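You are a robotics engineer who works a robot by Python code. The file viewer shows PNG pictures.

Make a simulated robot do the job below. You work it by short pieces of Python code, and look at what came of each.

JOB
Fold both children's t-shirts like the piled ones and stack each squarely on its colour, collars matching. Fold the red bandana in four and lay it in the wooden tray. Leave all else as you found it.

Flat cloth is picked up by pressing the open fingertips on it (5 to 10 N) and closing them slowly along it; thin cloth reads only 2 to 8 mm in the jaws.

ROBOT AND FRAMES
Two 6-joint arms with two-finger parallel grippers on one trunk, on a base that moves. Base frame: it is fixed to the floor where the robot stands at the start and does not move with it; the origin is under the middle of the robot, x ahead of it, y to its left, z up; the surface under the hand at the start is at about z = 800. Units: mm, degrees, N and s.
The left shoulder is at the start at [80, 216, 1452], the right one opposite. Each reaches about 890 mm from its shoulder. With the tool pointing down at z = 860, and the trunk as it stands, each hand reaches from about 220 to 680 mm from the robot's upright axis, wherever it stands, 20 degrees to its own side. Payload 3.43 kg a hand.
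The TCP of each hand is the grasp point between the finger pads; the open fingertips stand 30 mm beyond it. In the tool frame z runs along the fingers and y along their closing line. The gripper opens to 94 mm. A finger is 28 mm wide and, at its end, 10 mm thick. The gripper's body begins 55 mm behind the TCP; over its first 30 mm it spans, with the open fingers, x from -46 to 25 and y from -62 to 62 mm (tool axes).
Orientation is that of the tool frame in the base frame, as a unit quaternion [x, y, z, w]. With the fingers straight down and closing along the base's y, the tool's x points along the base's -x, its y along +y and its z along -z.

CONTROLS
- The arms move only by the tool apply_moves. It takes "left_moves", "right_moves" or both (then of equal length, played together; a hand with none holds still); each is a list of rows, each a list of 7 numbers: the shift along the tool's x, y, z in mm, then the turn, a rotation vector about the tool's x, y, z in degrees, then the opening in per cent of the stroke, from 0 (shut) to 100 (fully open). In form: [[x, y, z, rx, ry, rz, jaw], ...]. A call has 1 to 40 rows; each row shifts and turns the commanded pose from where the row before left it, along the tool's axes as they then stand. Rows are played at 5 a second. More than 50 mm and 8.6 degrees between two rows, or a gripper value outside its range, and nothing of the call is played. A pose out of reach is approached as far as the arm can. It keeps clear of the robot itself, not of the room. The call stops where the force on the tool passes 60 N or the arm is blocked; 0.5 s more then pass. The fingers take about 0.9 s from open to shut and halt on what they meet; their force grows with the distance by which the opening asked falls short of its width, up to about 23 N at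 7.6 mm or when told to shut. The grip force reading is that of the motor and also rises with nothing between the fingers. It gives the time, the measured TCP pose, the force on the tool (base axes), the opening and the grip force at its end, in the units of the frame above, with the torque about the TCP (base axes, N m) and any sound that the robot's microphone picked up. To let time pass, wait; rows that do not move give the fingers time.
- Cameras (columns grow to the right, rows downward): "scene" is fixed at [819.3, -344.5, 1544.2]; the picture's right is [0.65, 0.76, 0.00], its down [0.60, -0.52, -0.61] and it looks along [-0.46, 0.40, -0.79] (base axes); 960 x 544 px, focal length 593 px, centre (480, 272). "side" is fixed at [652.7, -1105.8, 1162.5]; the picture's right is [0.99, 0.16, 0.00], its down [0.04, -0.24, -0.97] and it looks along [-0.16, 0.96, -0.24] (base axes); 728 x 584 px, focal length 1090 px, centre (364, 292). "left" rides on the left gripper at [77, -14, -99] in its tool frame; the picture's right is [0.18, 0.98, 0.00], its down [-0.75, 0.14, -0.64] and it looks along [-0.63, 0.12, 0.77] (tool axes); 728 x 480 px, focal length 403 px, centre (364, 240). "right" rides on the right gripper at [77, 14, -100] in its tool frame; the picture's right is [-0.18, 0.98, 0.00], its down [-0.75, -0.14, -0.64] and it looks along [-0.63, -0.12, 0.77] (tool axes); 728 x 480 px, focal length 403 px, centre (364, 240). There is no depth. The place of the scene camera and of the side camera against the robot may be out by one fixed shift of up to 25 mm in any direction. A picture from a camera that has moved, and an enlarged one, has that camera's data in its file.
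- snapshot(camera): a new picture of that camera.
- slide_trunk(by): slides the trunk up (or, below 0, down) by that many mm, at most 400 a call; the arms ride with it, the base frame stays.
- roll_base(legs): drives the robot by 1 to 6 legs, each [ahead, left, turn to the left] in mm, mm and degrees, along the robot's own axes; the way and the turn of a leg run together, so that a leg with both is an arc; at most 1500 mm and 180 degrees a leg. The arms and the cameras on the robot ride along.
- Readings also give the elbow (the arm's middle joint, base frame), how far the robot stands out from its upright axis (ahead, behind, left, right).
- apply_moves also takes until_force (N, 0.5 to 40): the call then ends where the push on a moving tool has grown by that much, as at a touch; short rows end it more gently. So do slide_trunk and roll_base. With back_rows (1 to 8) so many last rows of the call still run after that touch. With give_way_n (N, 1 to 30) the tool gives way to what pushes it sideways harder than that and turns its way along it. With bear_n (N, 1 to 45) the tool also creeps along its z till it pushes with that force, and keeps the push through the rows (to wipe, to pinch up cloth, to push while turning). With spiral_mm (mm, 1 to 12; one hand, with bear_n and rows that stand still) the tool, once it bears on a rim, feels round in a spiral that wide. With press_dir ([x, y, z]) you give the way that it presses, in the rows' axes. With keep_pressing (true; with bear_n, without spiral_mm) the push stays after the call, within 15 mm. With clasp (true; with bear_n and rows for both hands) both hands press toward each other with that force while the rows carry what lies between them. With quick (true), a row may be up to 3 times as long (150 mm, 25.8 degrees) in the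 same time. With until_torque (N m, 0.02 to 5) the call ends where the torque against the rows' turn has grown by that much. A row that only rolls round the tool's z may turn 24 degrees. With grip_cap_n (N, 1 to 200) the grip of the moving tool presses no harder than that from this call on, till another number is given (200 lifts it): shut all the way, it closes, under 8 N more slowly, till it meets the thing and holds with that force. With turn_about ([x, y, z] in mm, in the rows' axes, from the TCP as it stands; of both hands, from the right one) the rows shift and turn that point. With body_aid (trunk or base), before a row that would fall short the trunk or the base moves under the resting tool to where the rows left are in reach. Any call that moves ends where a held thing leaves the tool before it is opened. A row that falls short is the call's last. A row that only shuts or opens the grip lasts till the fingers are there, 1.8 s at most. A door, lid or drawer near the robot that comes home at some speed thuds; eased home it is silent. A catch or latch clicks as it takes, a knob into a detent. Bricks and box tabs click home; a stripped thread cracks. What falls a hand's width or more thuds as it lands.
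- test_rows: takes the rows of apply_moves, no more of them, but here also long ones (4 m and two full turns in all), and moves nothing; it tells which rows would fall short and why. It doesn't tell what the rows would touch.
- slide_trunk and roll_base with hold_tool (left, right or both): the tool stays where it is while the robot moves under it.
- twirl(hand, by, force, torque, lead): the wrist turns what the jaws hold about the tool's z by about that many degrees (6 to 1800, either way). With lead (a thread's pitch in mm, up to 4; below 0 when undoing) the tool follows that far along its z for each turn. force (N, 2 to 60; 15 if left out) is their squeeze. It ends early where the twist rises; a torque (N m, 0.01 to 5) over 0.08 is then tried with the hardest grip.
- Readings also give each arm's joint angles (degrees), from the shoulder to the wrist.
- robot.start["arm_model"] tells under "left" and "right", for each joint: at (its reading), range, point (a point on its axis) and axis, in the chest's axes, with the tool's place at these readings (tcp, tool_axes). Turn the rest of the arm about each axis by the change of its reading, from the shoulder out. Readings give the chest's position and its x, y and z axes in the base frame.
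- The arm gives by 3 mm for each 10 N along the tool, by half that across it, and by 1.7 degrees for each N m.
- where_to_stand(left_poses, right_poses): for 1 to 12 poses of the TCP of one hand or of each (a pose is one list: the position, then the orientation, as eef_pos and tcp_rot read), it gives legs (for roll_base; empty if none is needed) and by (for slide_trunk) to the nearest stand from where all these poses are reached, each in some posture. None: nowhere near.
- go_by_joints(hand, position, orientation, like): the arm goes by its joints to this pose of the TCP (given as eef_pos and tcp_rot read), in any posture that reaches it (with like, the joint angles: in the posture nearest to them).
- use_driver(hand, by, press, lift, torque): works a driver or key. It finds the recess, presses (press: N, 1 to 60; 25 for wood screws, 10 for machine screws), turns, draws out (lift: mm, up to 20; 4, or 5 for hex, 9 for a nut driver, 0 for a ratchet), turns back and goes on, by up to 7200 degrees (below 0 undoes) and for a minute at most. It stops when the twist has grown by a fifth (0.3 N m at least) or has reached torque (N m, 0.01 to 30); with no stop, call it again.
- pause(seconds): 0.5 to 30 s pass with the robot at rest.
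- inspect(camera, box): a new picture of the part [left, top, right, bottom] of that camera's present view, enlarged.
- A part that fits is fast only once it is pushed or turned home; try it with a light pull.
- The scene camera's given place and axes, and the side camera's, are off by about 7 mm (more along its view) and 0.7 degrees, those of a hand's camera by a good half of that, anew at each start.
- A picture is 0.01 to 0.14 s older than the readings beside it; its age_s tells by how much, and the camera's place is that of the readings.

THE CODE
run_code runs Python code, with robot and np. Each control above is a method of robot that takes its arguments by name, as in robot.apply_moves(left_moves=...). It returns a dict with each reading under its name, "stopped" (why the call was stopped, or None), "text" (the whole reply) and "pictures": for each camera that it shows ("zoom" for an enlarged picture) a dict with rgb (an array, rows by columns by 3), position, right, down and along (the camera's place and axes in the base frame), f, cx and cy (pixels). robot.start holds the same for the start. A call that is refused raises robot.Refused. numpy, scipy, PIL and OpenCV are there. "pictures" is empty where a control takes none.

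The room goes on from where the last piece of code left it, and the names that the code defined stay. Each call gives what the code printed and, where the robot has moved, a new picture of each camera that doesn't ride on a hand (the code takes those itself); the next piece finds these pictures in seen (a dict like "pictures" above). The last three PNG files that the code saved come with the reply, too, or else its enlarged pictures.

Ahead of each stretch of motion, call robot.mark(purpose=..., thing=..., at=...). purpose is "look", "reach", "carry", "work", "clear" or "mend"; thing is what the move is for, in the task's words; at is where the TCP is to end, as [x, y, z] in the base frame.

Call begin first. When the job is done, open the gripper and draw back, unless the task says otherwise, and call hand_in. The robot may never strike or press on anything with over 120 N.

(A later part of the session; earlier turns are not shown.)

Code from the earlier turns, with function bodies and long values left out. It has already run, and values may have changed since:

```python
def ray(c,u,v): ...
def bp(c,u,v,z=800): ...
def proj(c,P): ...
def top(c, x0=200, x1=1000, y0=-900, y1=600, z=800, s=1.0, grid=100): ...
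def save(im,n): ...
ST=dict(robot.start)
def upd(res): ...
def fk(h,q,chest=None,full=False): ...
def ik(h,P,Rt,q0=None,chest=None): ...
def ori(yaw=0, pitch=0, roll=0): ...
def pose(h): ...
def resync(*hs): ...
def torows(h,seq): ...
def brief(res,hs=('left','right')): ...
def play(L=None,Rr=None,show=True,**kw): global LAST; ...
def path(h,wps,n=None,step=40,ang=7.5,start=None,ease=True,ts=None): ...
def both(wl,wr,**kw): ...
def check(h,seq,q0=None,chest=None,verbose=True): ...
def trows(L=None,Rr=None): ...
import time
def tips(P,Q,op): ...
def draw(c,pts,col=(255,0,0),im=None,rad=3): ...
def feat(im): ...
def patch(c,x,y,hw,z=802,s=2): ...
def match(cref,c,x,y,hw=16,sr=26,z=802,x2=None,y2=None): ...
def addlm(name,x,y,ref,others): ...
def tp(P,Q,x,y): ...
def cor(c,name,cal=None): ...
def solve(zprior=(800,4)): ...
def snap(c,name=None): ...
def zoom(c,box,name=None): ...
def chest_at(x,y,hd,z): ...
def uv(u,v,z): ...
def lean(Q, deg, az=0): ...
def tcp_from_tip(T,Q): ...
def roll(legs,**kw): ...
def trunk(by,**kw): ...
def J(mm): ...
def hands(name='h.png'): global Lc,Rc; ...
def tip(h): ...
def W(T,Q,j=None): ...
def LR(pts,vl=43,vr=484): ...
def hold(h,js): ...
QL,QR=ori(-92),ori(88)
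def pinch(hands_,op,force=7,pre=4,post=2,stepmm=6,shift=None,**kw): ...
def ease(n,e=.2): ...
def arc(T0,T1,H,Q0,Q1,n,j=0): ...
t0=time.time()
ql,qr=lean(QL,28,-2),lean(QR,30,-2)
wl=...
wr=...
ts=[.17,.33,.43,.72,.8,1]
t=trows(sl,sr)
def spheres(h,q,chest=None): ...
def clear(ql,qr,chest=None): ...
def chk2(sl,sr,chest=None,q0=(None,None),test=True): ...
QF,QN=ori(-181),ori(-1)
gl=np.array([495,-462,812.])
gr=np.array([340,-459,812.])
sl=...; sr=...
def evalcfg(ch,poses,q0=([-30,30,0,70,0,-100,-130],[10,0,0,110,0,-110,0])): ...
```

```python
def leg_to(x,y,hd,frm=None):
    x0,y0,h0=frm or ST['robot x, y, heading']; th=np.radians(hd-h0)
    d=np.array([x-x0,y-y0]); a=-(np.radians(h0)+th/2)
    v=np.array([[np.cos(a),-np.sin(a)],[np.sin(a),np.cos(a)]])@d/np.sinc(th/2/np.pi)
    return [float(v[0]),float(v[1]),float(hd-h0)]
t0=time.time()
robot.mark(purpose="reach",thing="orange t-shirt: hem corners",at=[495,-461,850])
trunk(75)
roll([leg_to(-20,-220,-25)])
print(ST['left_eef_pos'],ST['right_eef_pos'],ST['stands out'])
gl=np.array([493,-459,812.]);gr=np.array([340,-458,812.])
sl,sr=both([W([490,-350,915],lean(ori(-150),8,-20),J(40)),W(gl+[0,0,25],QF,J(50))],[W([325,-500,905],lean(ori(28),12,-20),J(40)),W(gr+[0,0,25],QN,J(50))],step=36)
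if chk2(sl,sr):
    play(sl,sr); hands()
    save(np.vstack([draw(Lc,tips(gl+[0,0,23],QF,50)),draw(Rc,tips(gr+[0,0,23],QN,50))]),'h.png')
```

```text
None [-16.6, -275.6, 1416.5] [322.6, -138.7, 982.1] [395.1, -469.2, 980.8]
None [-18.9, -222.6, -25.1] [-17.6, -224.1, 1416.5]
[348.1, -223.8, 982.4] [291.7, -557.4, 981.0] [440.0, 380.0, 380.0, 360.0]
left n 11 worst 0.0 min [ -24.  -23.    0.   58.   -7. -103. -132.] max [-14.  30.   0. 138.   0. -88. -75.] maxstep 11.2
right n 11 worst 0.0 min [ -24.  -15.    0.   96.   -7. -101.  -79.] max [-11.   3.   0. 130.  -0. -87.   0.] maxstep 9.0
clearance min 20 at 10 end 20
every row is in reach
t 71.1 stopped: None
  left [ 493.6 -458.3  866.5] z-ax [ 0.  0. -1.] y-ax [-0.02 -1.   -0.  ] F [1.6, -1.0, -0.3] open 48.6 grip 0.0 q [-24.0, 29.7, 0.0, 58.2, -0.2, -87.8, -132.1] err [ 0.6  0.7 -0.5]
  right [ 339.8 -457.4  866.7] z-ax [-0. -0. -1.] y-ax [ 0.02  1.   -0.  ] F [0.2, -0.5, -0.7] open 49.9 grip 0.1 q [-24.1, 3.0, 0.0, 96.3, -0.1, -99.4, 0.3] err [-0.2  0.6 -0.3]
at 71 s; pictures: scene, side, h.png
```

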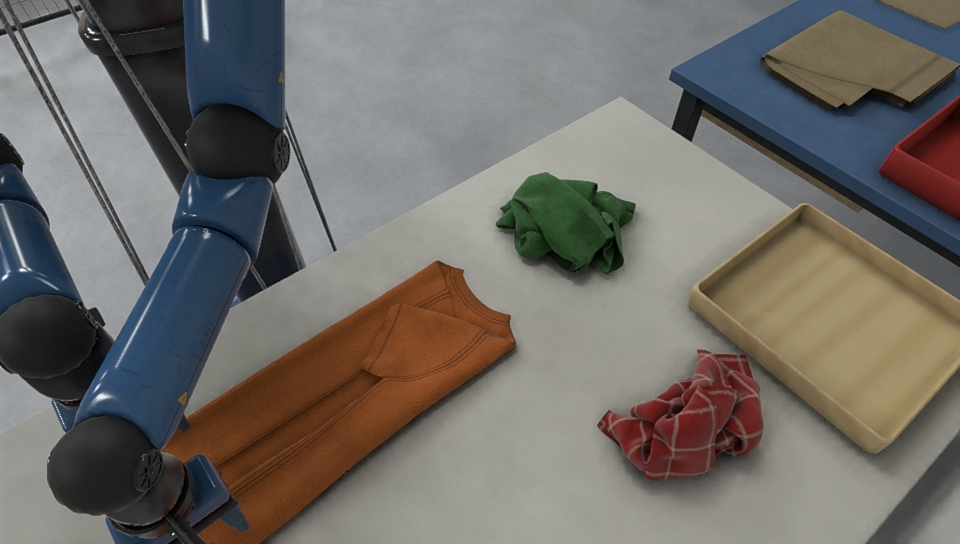

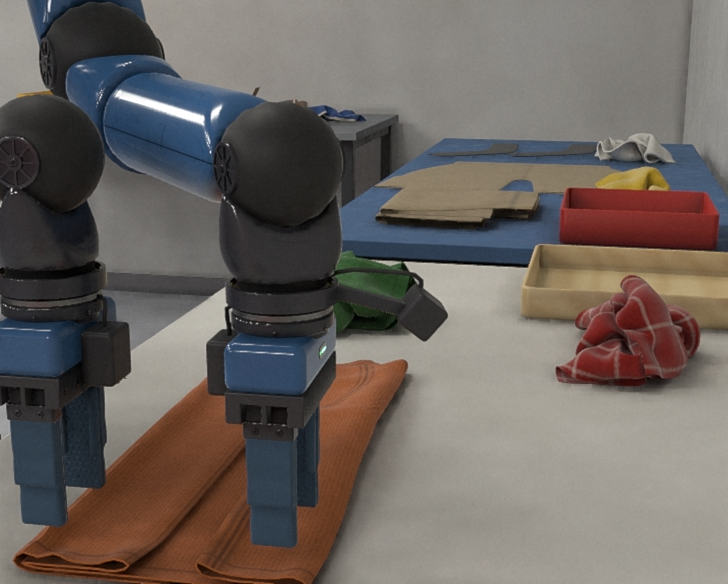

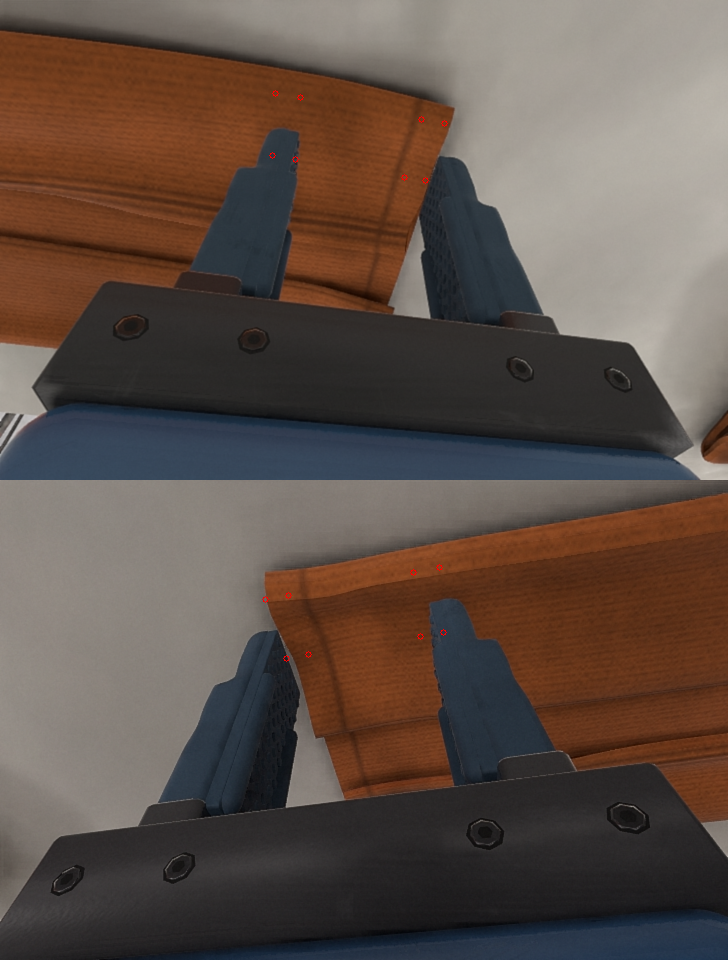

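```python
resync(); t0=time.time()
gl=np.array([493,-459,810.]);gr=np.array([340,-458,810.])
play(*both([W(gl,QF,J(50))],[W(gr,QN,J(50))],step=12),show=False)
res=pinch(('left','right'),50,force=8)
hands(); print(time.time()-t0)
save(top(snap('scene'),200,900,-650,50,z=807,s=1.4),'t.png')
a=zoom('right',[270,80,450,200]); b=zoom('left',[280,90,460,210]); save(np.vstack([b['rgb'],a['rgb']]),'z.png')
```

```text
t 82.2 stopped: None
  left [ 492.3 -460.5  836.2] z-ax [-0. -0. -1.] y-ax [-0.02 -1.    0.  ] F [0.7, 0.3, 8.1] open 8.3 grip 12.1 q [-24.1, 31.8, 0.0, 48.9, 0.2, -80.6, -132.1] err [-0.7 -1.5 -3.8]
  right [ 340.1 -458.1  834.5] z-ax [ 0. -0. -1.] y-ax [ 0.02  1.   -0.  ] F [0.0, 0.0, 7.4] open 7.7 grip 11.0 q [-23.9, 3.2, 0.0, 90.2, -0.1, -93.3, 0.0] err [ 0.1 -0.1 -5.5]
79.27845978736877
at 82 s; pictures: scene, side, h.png, t.png, z.png
```

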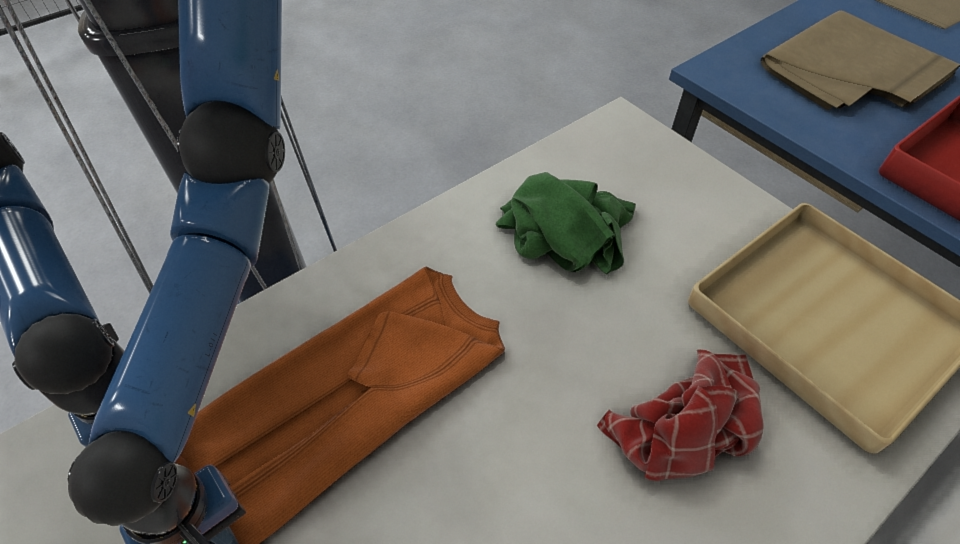

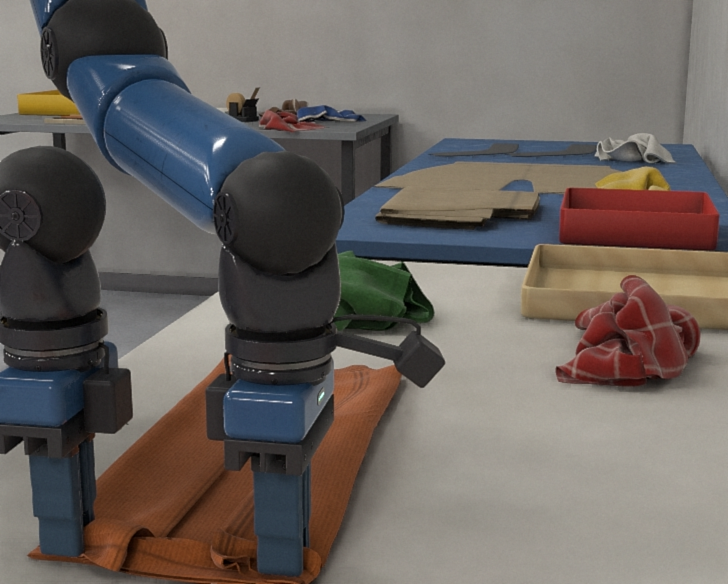

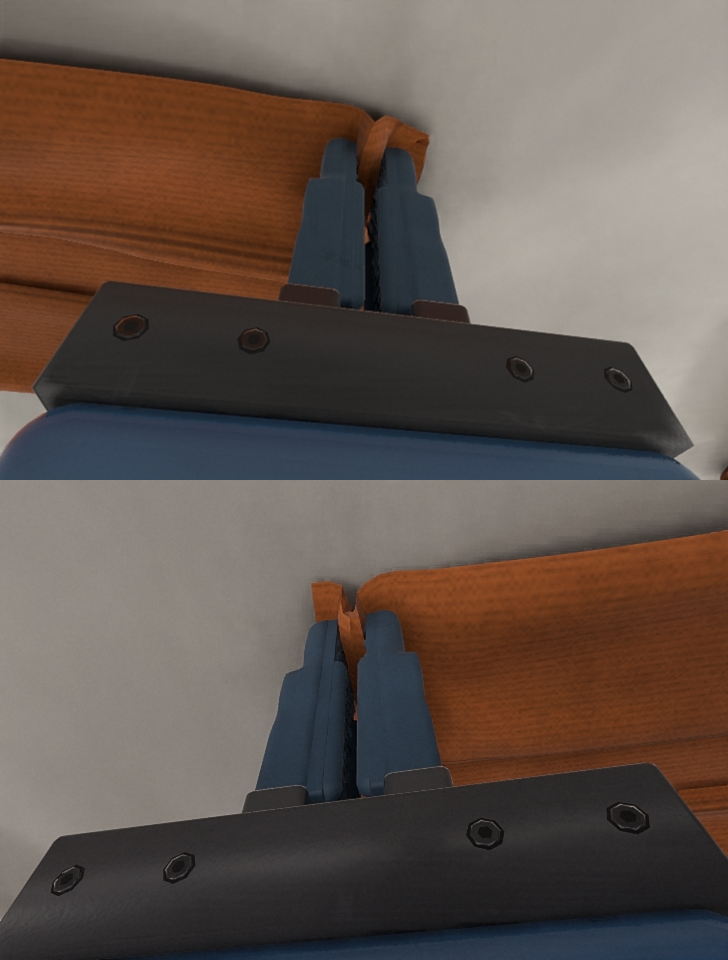

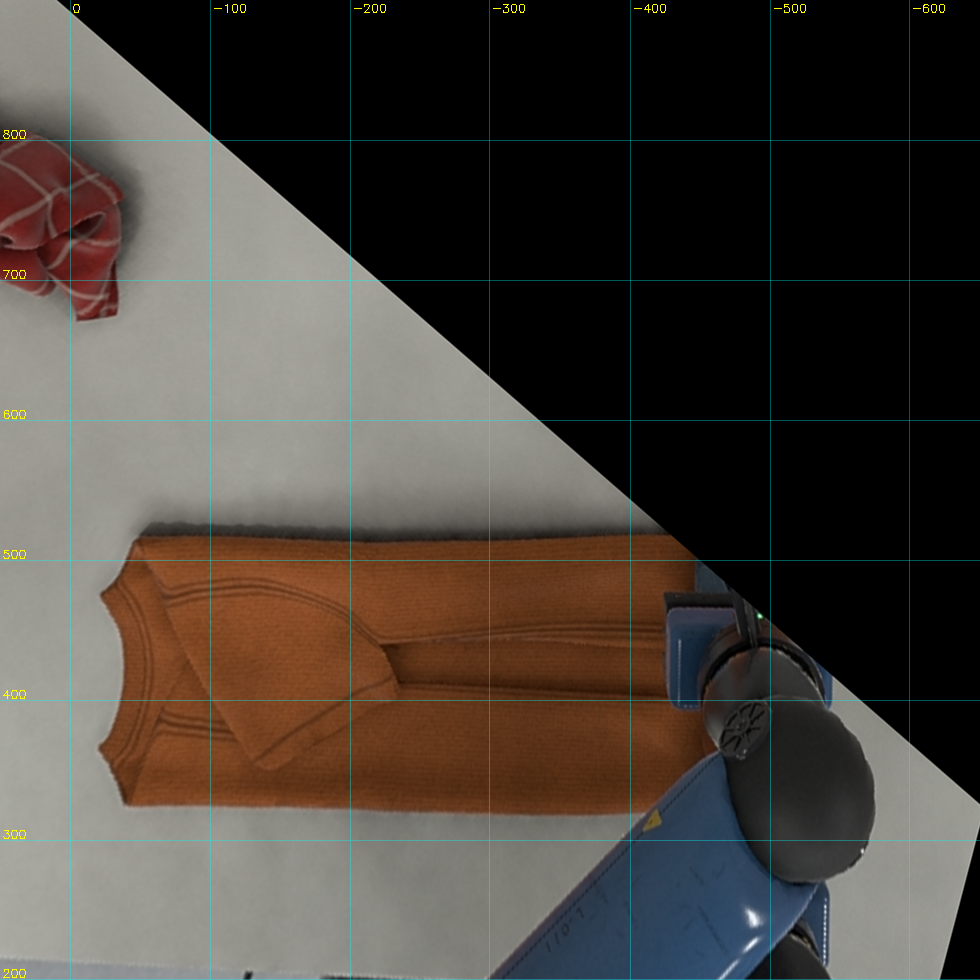

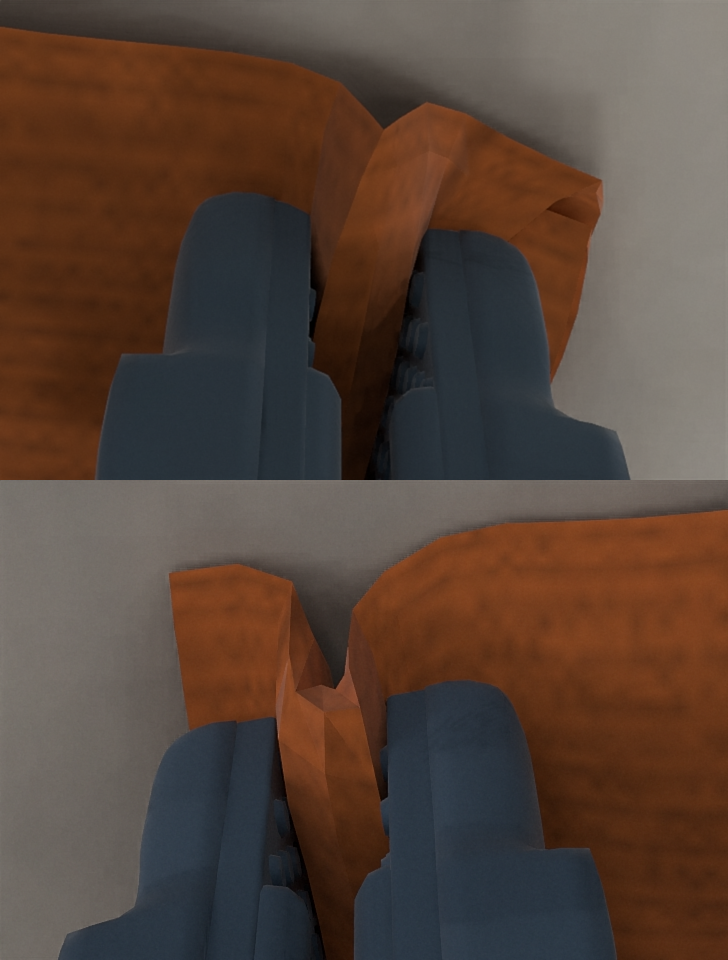

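```python
t0=time.time()
robot.mark(purpose="work",thing="orange t-shirt: fold hem up to the collar",at=[498,-115,856])
TL0,TR0=tip('left'),tip('right')
sl,sr=both([W([494,-452,860],QF,0),W([495,-435,930],QF,0)],[W([341,-451,860],lean(QN,4),0),W([342,-434,930],lean(QN,10),0)],step=24)
if chk2(sl,sr):
    play(sl,sr)
    x,y,hd=ST['robot x, y, heading']
    roll([leg_to(x+3,y+225,hd)]); print(tip('left'),tip('right'))
    hands(); print(time.time()-t0)
    save(top(snap('scene'),200,900,-650,50,z=807,s=1.4),'t.png')
```

```text
left n 7 worst 0.0 min [ -24.   27.    0.   50.    0. -106. -134.] max [ -22.   32.    0.   79.    0.  -81. -132.] maxstep 6.5
right n 7 worst 0.0 min [ -28.    0.    0.   91.   -0. -106.    0.] max [-24.   3.   0. 116.   0. -93.   4.] maxstep 5.0
clearance min 24 at 0 end 45
every row is in reach
t 84.3 stopped: None
  left [ 495.6 -434.8  961.2] z-ax [-0. -0. -1.] y-ax [-0.02 -1.    0.  ] F [0.0, -1.3, -0.7] open 8.0 grip 11.8 q [-21.9, 27.0, 0.0, 79.7, 0.3, -106.8, -134.1] err [0.6 0.2 1.2]
  right [ 337.4 -434.6  960.2] z-ax [ 0.17  0.   -0.99] y-ax [0.02 1.   0.01] F [-0.1, -1.0, -1.7] open 7.4 grip 10.4 q [-27.8, 0.1, 0.0, 116.3, -0.4, -106.6, 3.7] err [ 0.6 -0.6  0.7]
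None [-15.2, 1.3, -24.5] [-15.9, 1.3, 1416.5]
[ 497.22001314 -210.59856011  931.10053996] [ 343.74252954 -210.38151033  930.44405224]
49.687997817993164
at 87 s; pictures: scene, side, h.png, t.png
```

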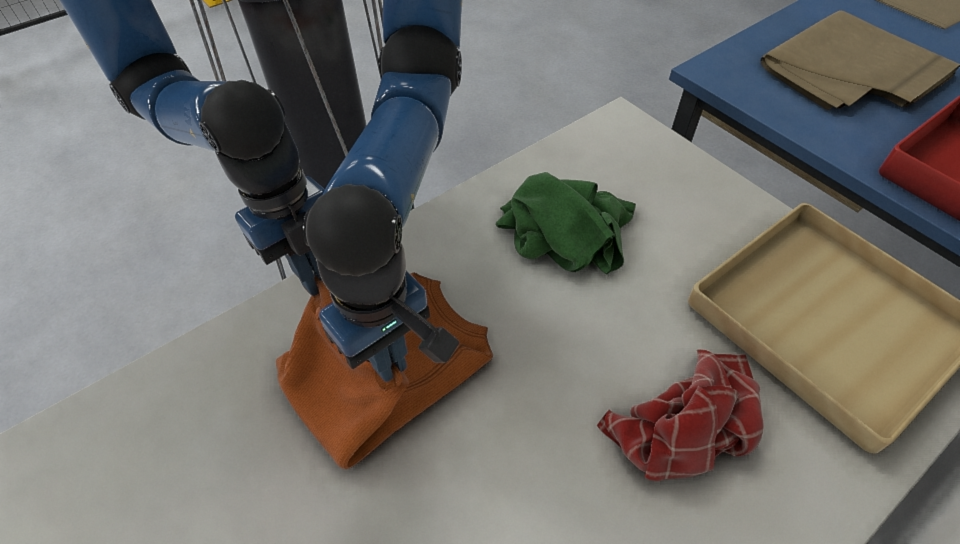

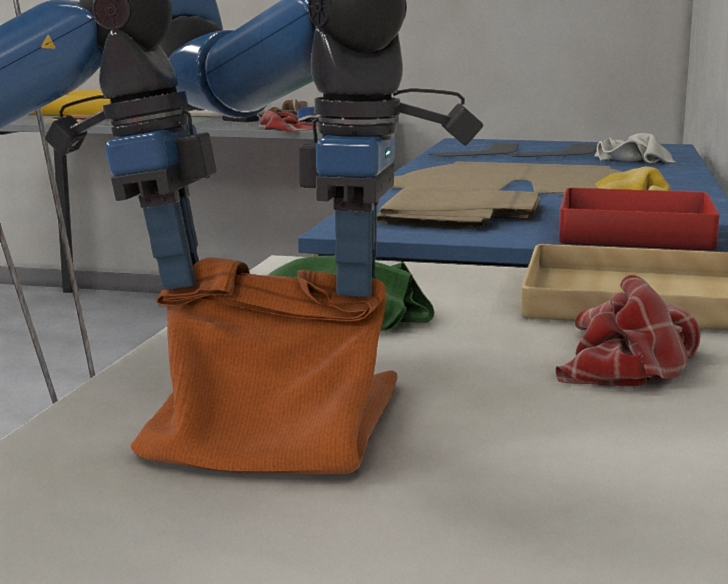

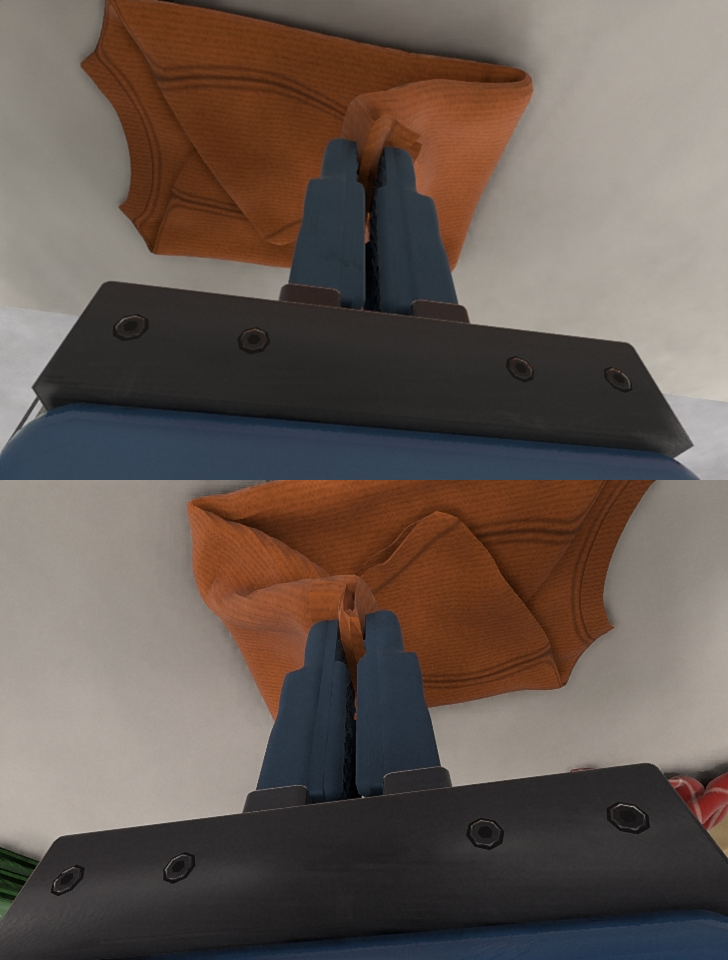

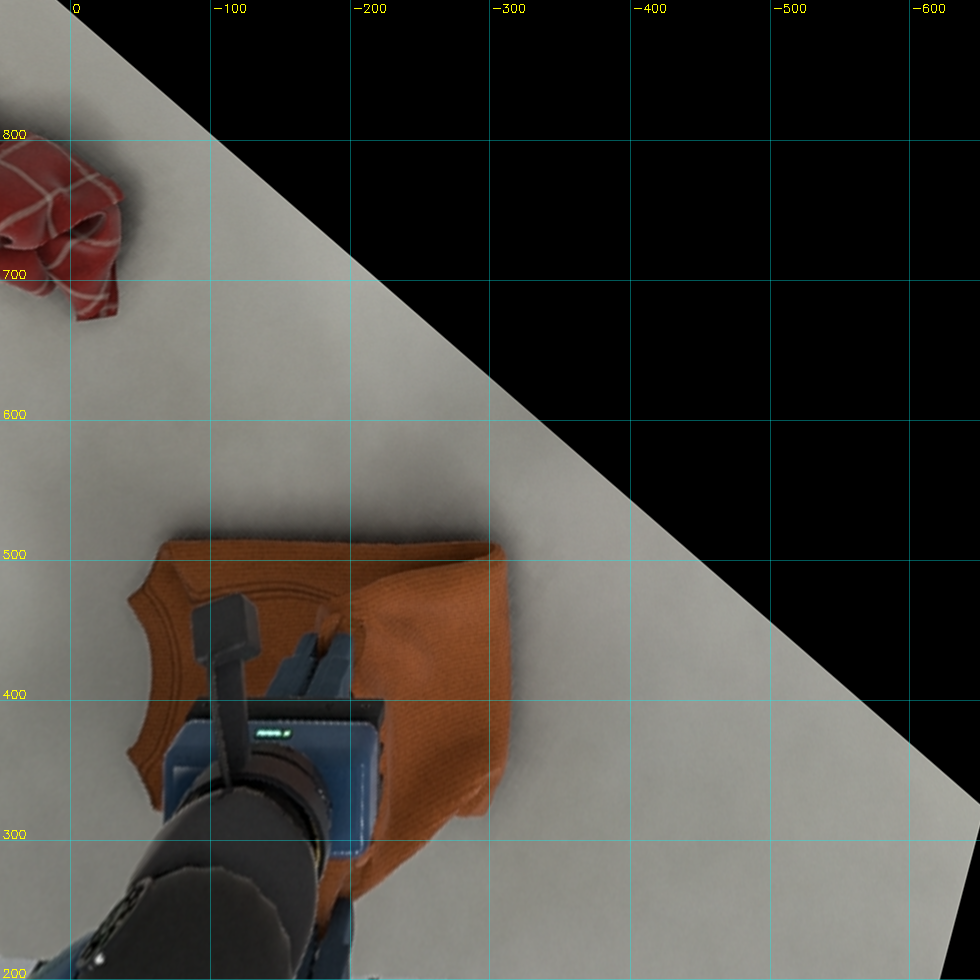

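```python
t0=time.time()
x,y,hd=ST['robot x, y, heading']
roll([leg_to(x+3,y+115,hd)],hold_tool='both'); print(tip('left'),tip('right'))
sl,sr=both([W([497,-175,895],QF,0),W([496,-146,852],QF,0),W([496,-135,828],QF,0)],[W([343,-173,895],lean(QN,8),0),W([343,-142,852],lean(QN,4),0),W([343,-131,828],lean(QN,2),0)],step=16)
if chk2(sl,sr):
    play(sl,sr)
    hands(); print(time.time()-t0)
    save(top(snap('scene'),200,700,-450,50,z=815,s=2),'t.png')
```

```text
None [-14.5, 114.4, -25.0] [-12.9, 114.8, 1416.5]
[ 496.62049328 -211.53856455  930.50059996] [ 343.24299436 -211.02171929  929.944231  ]
left n 9 worst 0.0 min [ -29.   32.    0.   50.    0.  -94. -131.] max [ -25.   44.    0.   56.    0.  -84. -127.] maxstep 2.5
right n 9 worst 0.0 min [ -22.   -0.    0.   96.    0. -106.  -14.] max [ -9.   2.   0. 114.   3. -96.  -2.] maxstep 3.2
clearance min 27 at 8 end 27
every row is in reach
t 92.1 stopped: None
  left [ 496.8 -134.3  858.3] z-ax [-0.   -0.01 -1.  ] y-ax [-0.02 -1.    0.01] F [-0.6, -0.9, 0.3] open 8.3 grip 12.0 q [-25.0, 32.2, 0.0, 52.5, 0.2, -84.5, -131.0] err [0.8 0.7 0.3]
  right [ 341.5 -130.4  857.9] z-ax [ 0.04  0.   -1.  ] y-ax [0.01 1.   0.  ] F [0.2, -0.6, -0.3] open 7.4 grip 10.4 q [-22.2, 1.3, 0.0, 96.8, 0.2, -95.8, -1.8] err [-0.5  0.6 -0.1]
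56.9352011680603
at 93 s; pictures: scene, side, h.png, t.png
```

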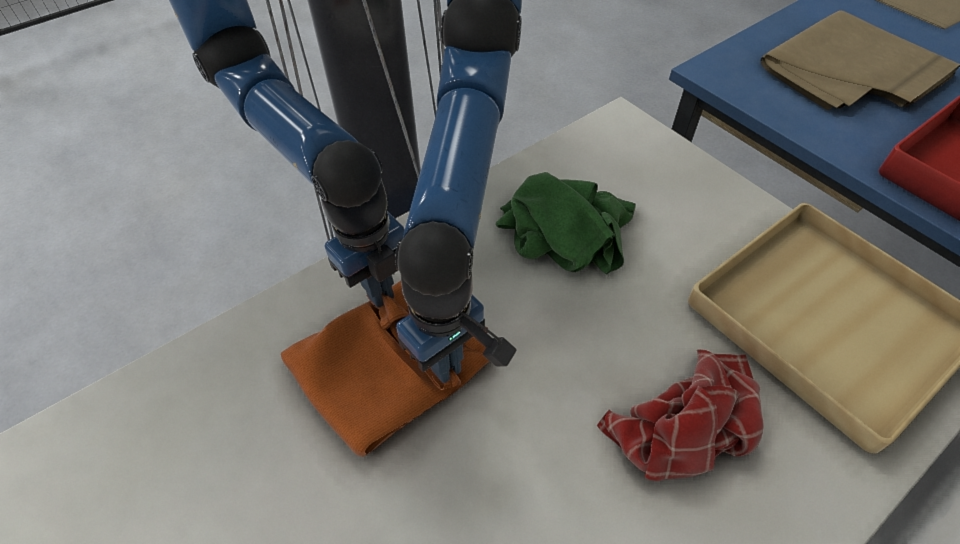

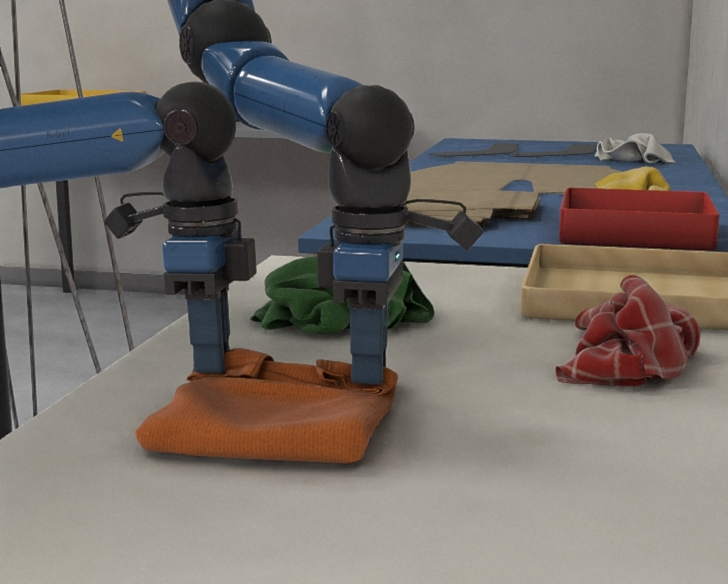

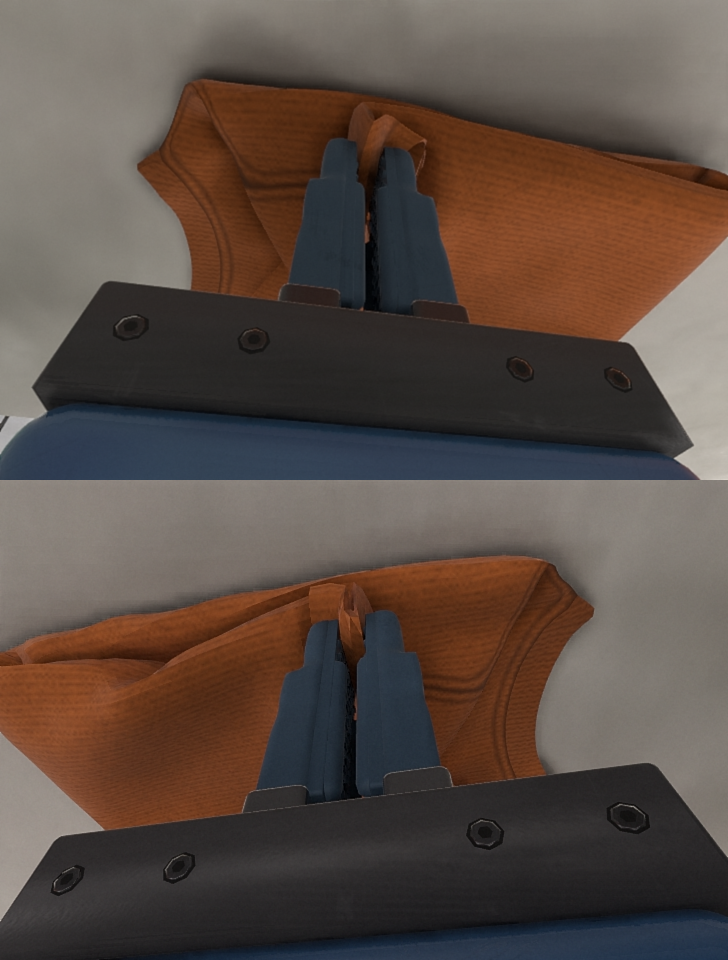

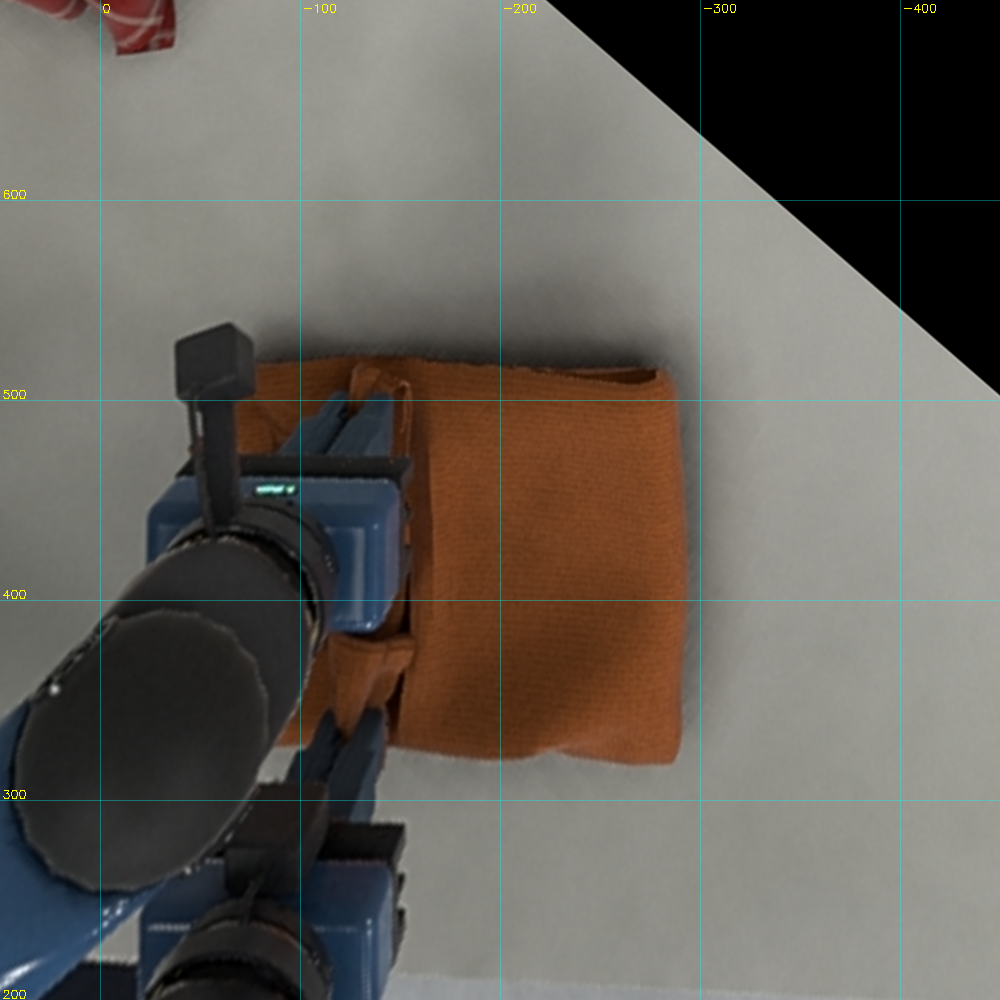

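```python
resync(); t0=time.time()
robot.mark(purpose="clear",thing="orange t-shirt",at=[496,-170,895])
pl,ql=pose('left');pr,qr=pose('right')
sl=[(pl,ql,J(36))]*2;sr=[(pr,qr,J(36))]*2
for dy,dz in[(2,6),(4,18),(0,32),(-15,42),(-35,42),(-45,38)]:
    sl.append((pl+[0,dy,dz],ql,J(36)));sr.append((pr+[0,dy,dz],qr,J(36)))
if chk2(sl,sr):
    play(sl,sr)
    hands(); print(time.time()-t0)
    zoom('side',[120,300,420,480],'z.png')
```

```text
left n 8 worst 0.0 min [ -28.   31.    0.   47.    0.  -91. -131.] max [ -25.   39.    0.   60.    0.  -84. -128.] maxstep 6.4
right n 8 worst 0.0 min [ -23.    1.    0.   97.    0. -103.   -9.] max [-15.   3.   0. 103.   1. -96.  -1.] maxstep 3.1
clearance min 28 at 3 end 34
every row is in reach
t 95.6 stopped: None
  left [ 496.7 -179.8  896.3] z-ax [-0.   -0.01 -1.  ] y-ax [-0.02 -1.    0.01] F [0.4, -0.7, 0.2] open 36.2 grip 0.0 q [-28.0, 39.4, 0.0, 46.6, 0.1, -85.8, -128.1] err [-0.1 -0.5  0. ]
  right [ 341.7 -174.9  896.2] z-ax [ 0.03 -0.   -1.  ] y-ax [ 0.01  1.   -0.  ] F [-0.9, 0.3, -0.4] open 36.5 grip 0.0 q [-15.4, 2.7, 0.0, 102.0, 0.1, -102.8, -8.6] err [0.2 0.5 0.3]
18.554898738861084
at 96 s; pictures: scene, side, h.png, z.png
```

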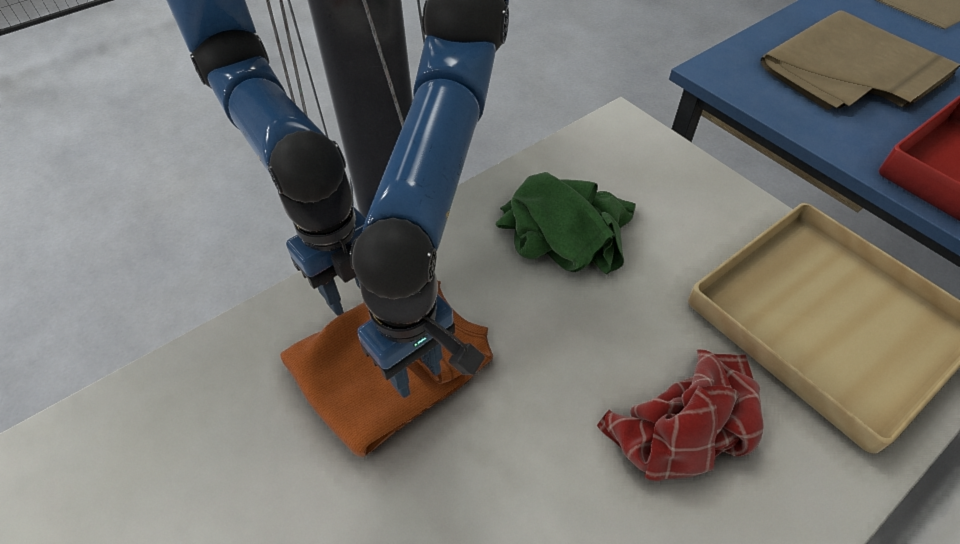

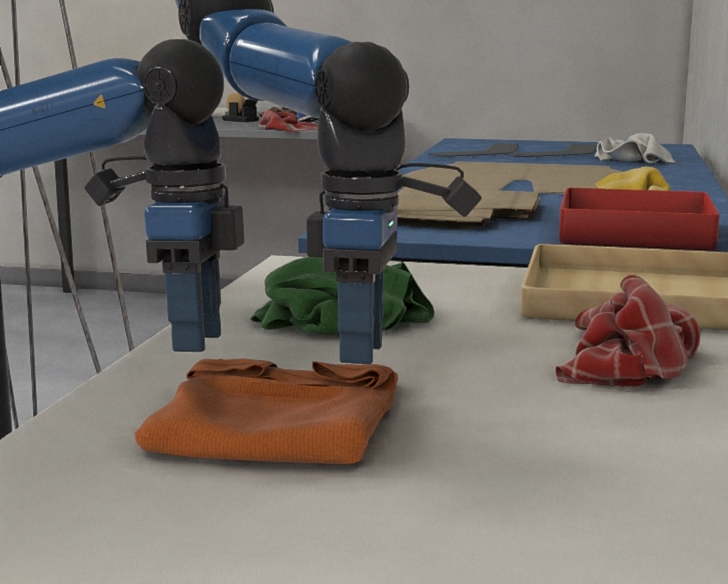

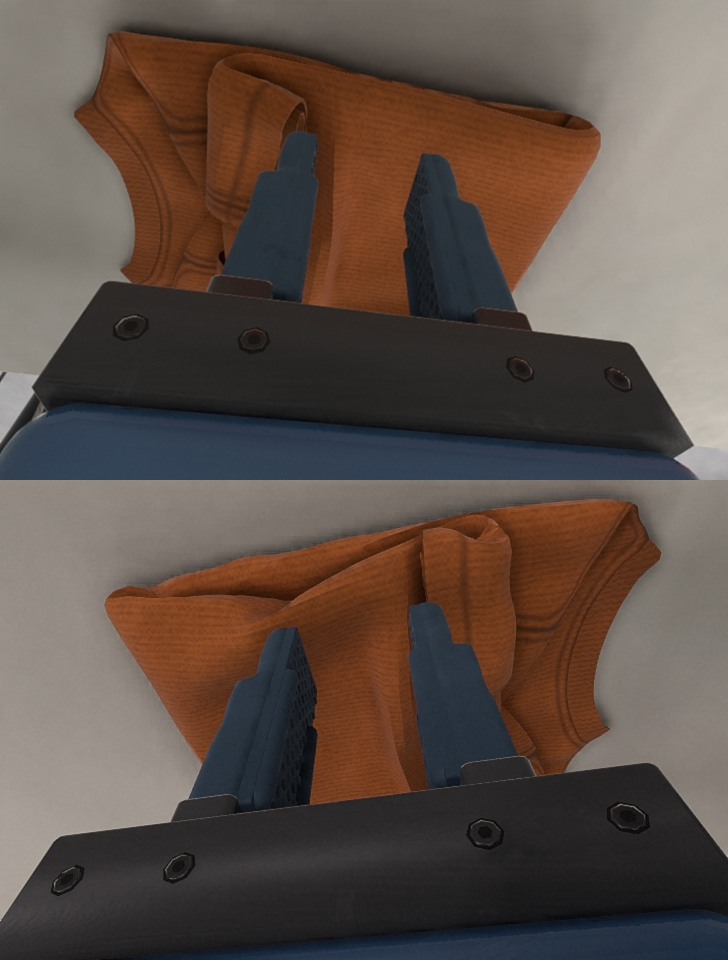

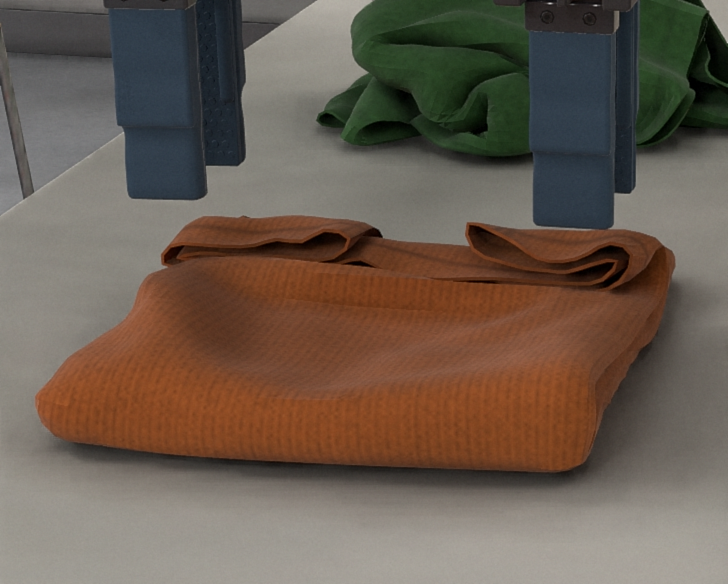

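```python
resync(); t0=time.time()
print(bp(Lc,306,103,832),bp(Rc,423,50,832),bp(Lc,212,75,826),bp(Rc,510,55,826))
def sweep(h,T,Q,sgn_dir,w=90,n=8):
    # pin with one finger, sweep with the other along sgn_dir
    c=Q.apply([0,1,0]); c=c*np.sign(c@np.array(sgn_dir)); out=[]
    ws=np.linspace(0,w,n+1)[1:]; ws[0]=max(ws[0],13)
    for i in range(n+1):
        wj=ws[min(i,n-1)]; wp=0 if i==0 else ws[i-1]
        out.append((tcp_from_tip(np.array(T)+c*wp/2,Q),Q,J(wj)))
    return out
ql,qr=lean(QF,4,90),lean(QN,4,90)
Tl,Tr=np.array([491,-169,813.]),np.array([346,-165,812.])
al,ar=both([W(Tl+[0,-3,35],ql,0),W(Tl,ql,0)],[W(Tr+[0,-3,35],qr,0),W(Tr,qr,0)],step=14)
al=[(p,q,0) for p,q,j in al];ar=[(p,q,0) for p,q,j in ar]
sl=al+sweep('left',Tl,ql,[0,1,0]);sr=ar+sweep('right',Tr,qr,[0,1,0])
if chk2(sl,sr):
    robot.mark(purpose="work",thing="orange t-shirt: unroll the hem edge",at=[float(x) for x in sl[-1][0]])
    play(sl,sr)
    hands(); print(time.time()-t0)
    zoom('side',[120,300,420,480],'z.png')
```

```text
[ 507.48859139 -158.40236348  832.        ] [ 316.44008688 -145.02861805  832.        ] [ 510.36334485 -119.54355348  826.        ] [ 326.91012212 -112.06376917  826.        ]
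left n 14 worst 0.0 min [ -29.   34.    0.   16.   -3.  -85. -130.] max [ -26.   50.    0.   47.   -1.  -69. -126.] maxstep 9.9
right n 14 worst 0.0 min [ -21.    3.    0.   90.    1. -102.   -9.] max [-14.   4.   0. 100.   4. -95.  -2.] maxstep 3.9
clearance min 16 at 13 end 16
every row is in reach
t 99.2 stopped: None
  left [ 491.7 -127.   846.4] z-ax [ 0.    0.07 -1.  ] y-ax [-0.02 -1.   -0.07] F [0.8, -0.6, 2.3] open 89.9 grip 0.2 q [-26.0, 33.7, 0.0, 47.6, -2.5, -84.3, -130.0] err [-0.1 -0.8  0.3]
  right [ 347.2 -122.6  845.6] z-ax [-0.    0.07 -1.  ] y-ax [0.02 1.   0.07] F [-1.3, -1.0, 0.3] open 89.6 grip 0.1 q [-21.3, 3.6, 0.0, 91.8, 4.1, -95.7, -1.8] err [ 0.4 -0.4  0.5]
29.04875087738037
at 99 s; pictures: scene, side, h.png, z.png
```

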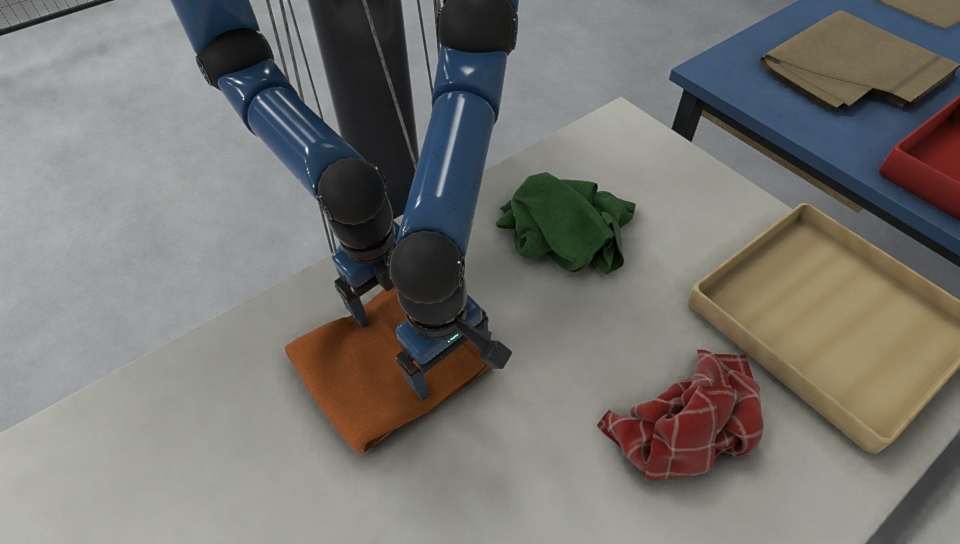

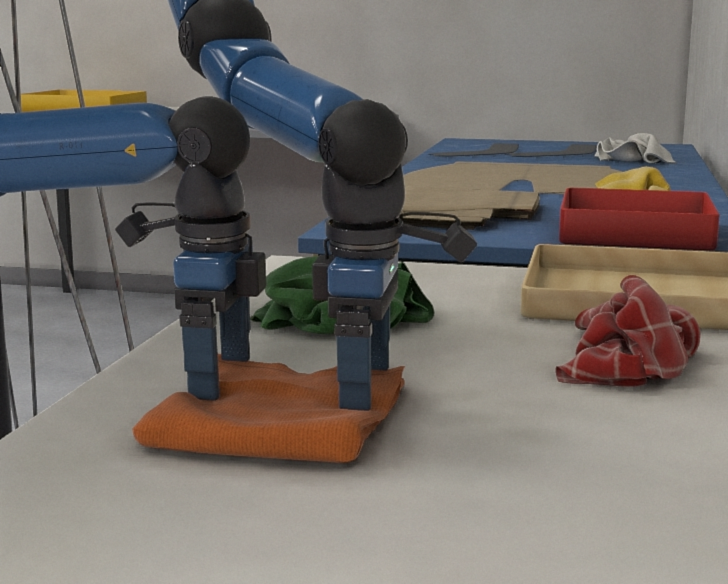

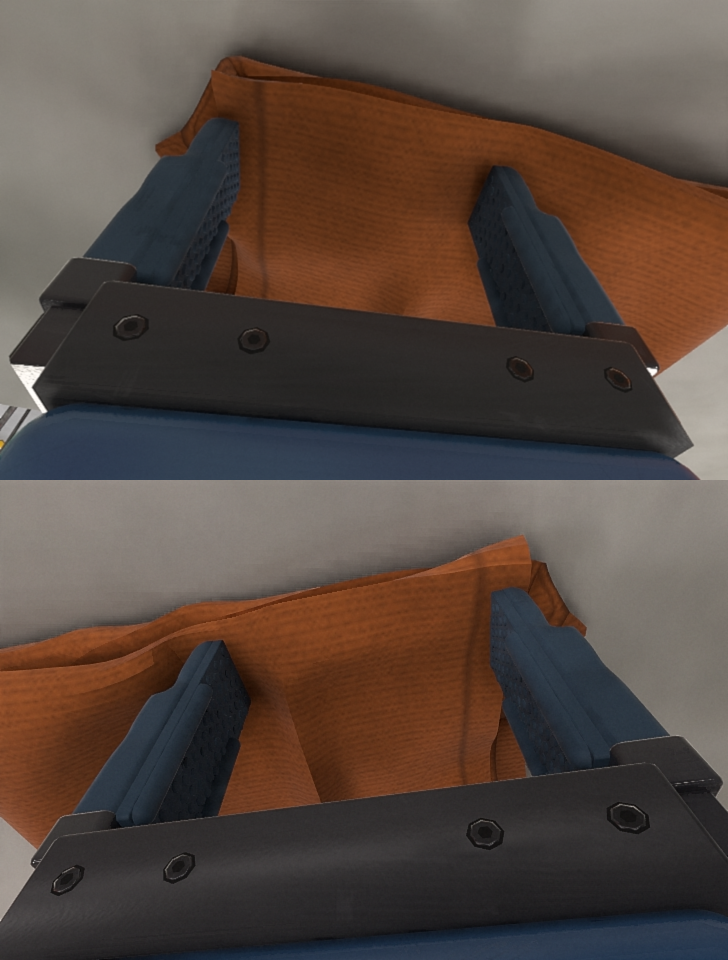

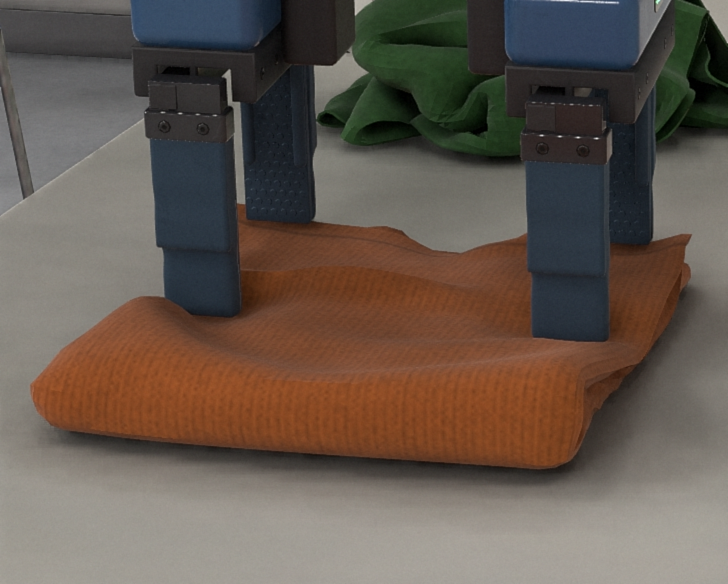

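```python
resync(); t0=time.time()
print(bp(Lc,214,70,819),bp(Lc,228,240,819),bp(Rc,527,57,819),bp(Rc,497,240,819),'shoulders',bp(Lc,232,57,808),bp(Rc,541,82,808),'neck',bp(Lc,156,148,803),bp(Rc,587,146,803))
gl,gr=np.array([493,-106,818.]),np.array([344,-103,818.])
sl,sr=both([W([492,-122,828],lean(QF,3,90),J(84)),W(gl+[0,-2,11],QF,J(62)),W(gl,QF,J(60))],[W([346,-118,828],lean(QN,3,90),J(84)),W(gr+[0,-2,11],QN,J(62)),W(gr,QN,J(60))],step=9)
if chk2(sl,sr):
    robot.mark(purpose="reach",thing="folded orange t-shirt, collar end",at=[493,-106,842])
    play(sl,sr); hands()
```

```text
[521.76621938 -77.27020553 819.        ] [452.51264541 -78.06377666 819.        ] [318.90241985 -63.20123914 819.        ] [388.42813678 -71.93630686 819.        ] shoulders [523.04057823 -79.39150718 808.        ] [332.18543599 -53.74191509 808.        ] neck [480.64324428 -45.57120841 803.        ] [364.09283048 -31.78763726 803.        ]
left n 6 worst 0.0 min [ -26.   27.    0.   49.   -2.  -88. -133.] max [ -23.   33.    0.   60.   -0.  -85. -130.] maxstep 4.2
right n 6 worst 0.0 min [-26.   3.   0.  93.   0. -98.  -2.] max [-21.   4.   0.  95.   4. -96.   3.] maxstep 2.2
clearance min 15 at 3 end 15
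every row is in reach
t 101.2 stopped: None
  left [ 492.7 -105.6  847.8] z-ax [ 0.    0.01 -1.  ] y-ax [-0.02 -1.   -0.01] F [0.9, 0.0, 0.8] open 58.9 grip 0.3 q [-23.6, 27.6, 0.0, 58.4, -0.4, -86.2, -132.7] err [-0.3  0.4 -0.2]
  right [ 344.4 -103.6  847.3] z-ax [-0.  0. -1.] y-ax [0.02 1.   0.  ] F [-0.1, -0.1, -0.1] open 59.5 grip 0.1 q [-26.3, 3.0, 0.0, 93.0, 0.2, -96.0, 2.4] err [ 0.4 -0.6 -0.7]
at 101 s; pictures: scene, side, h.png
```

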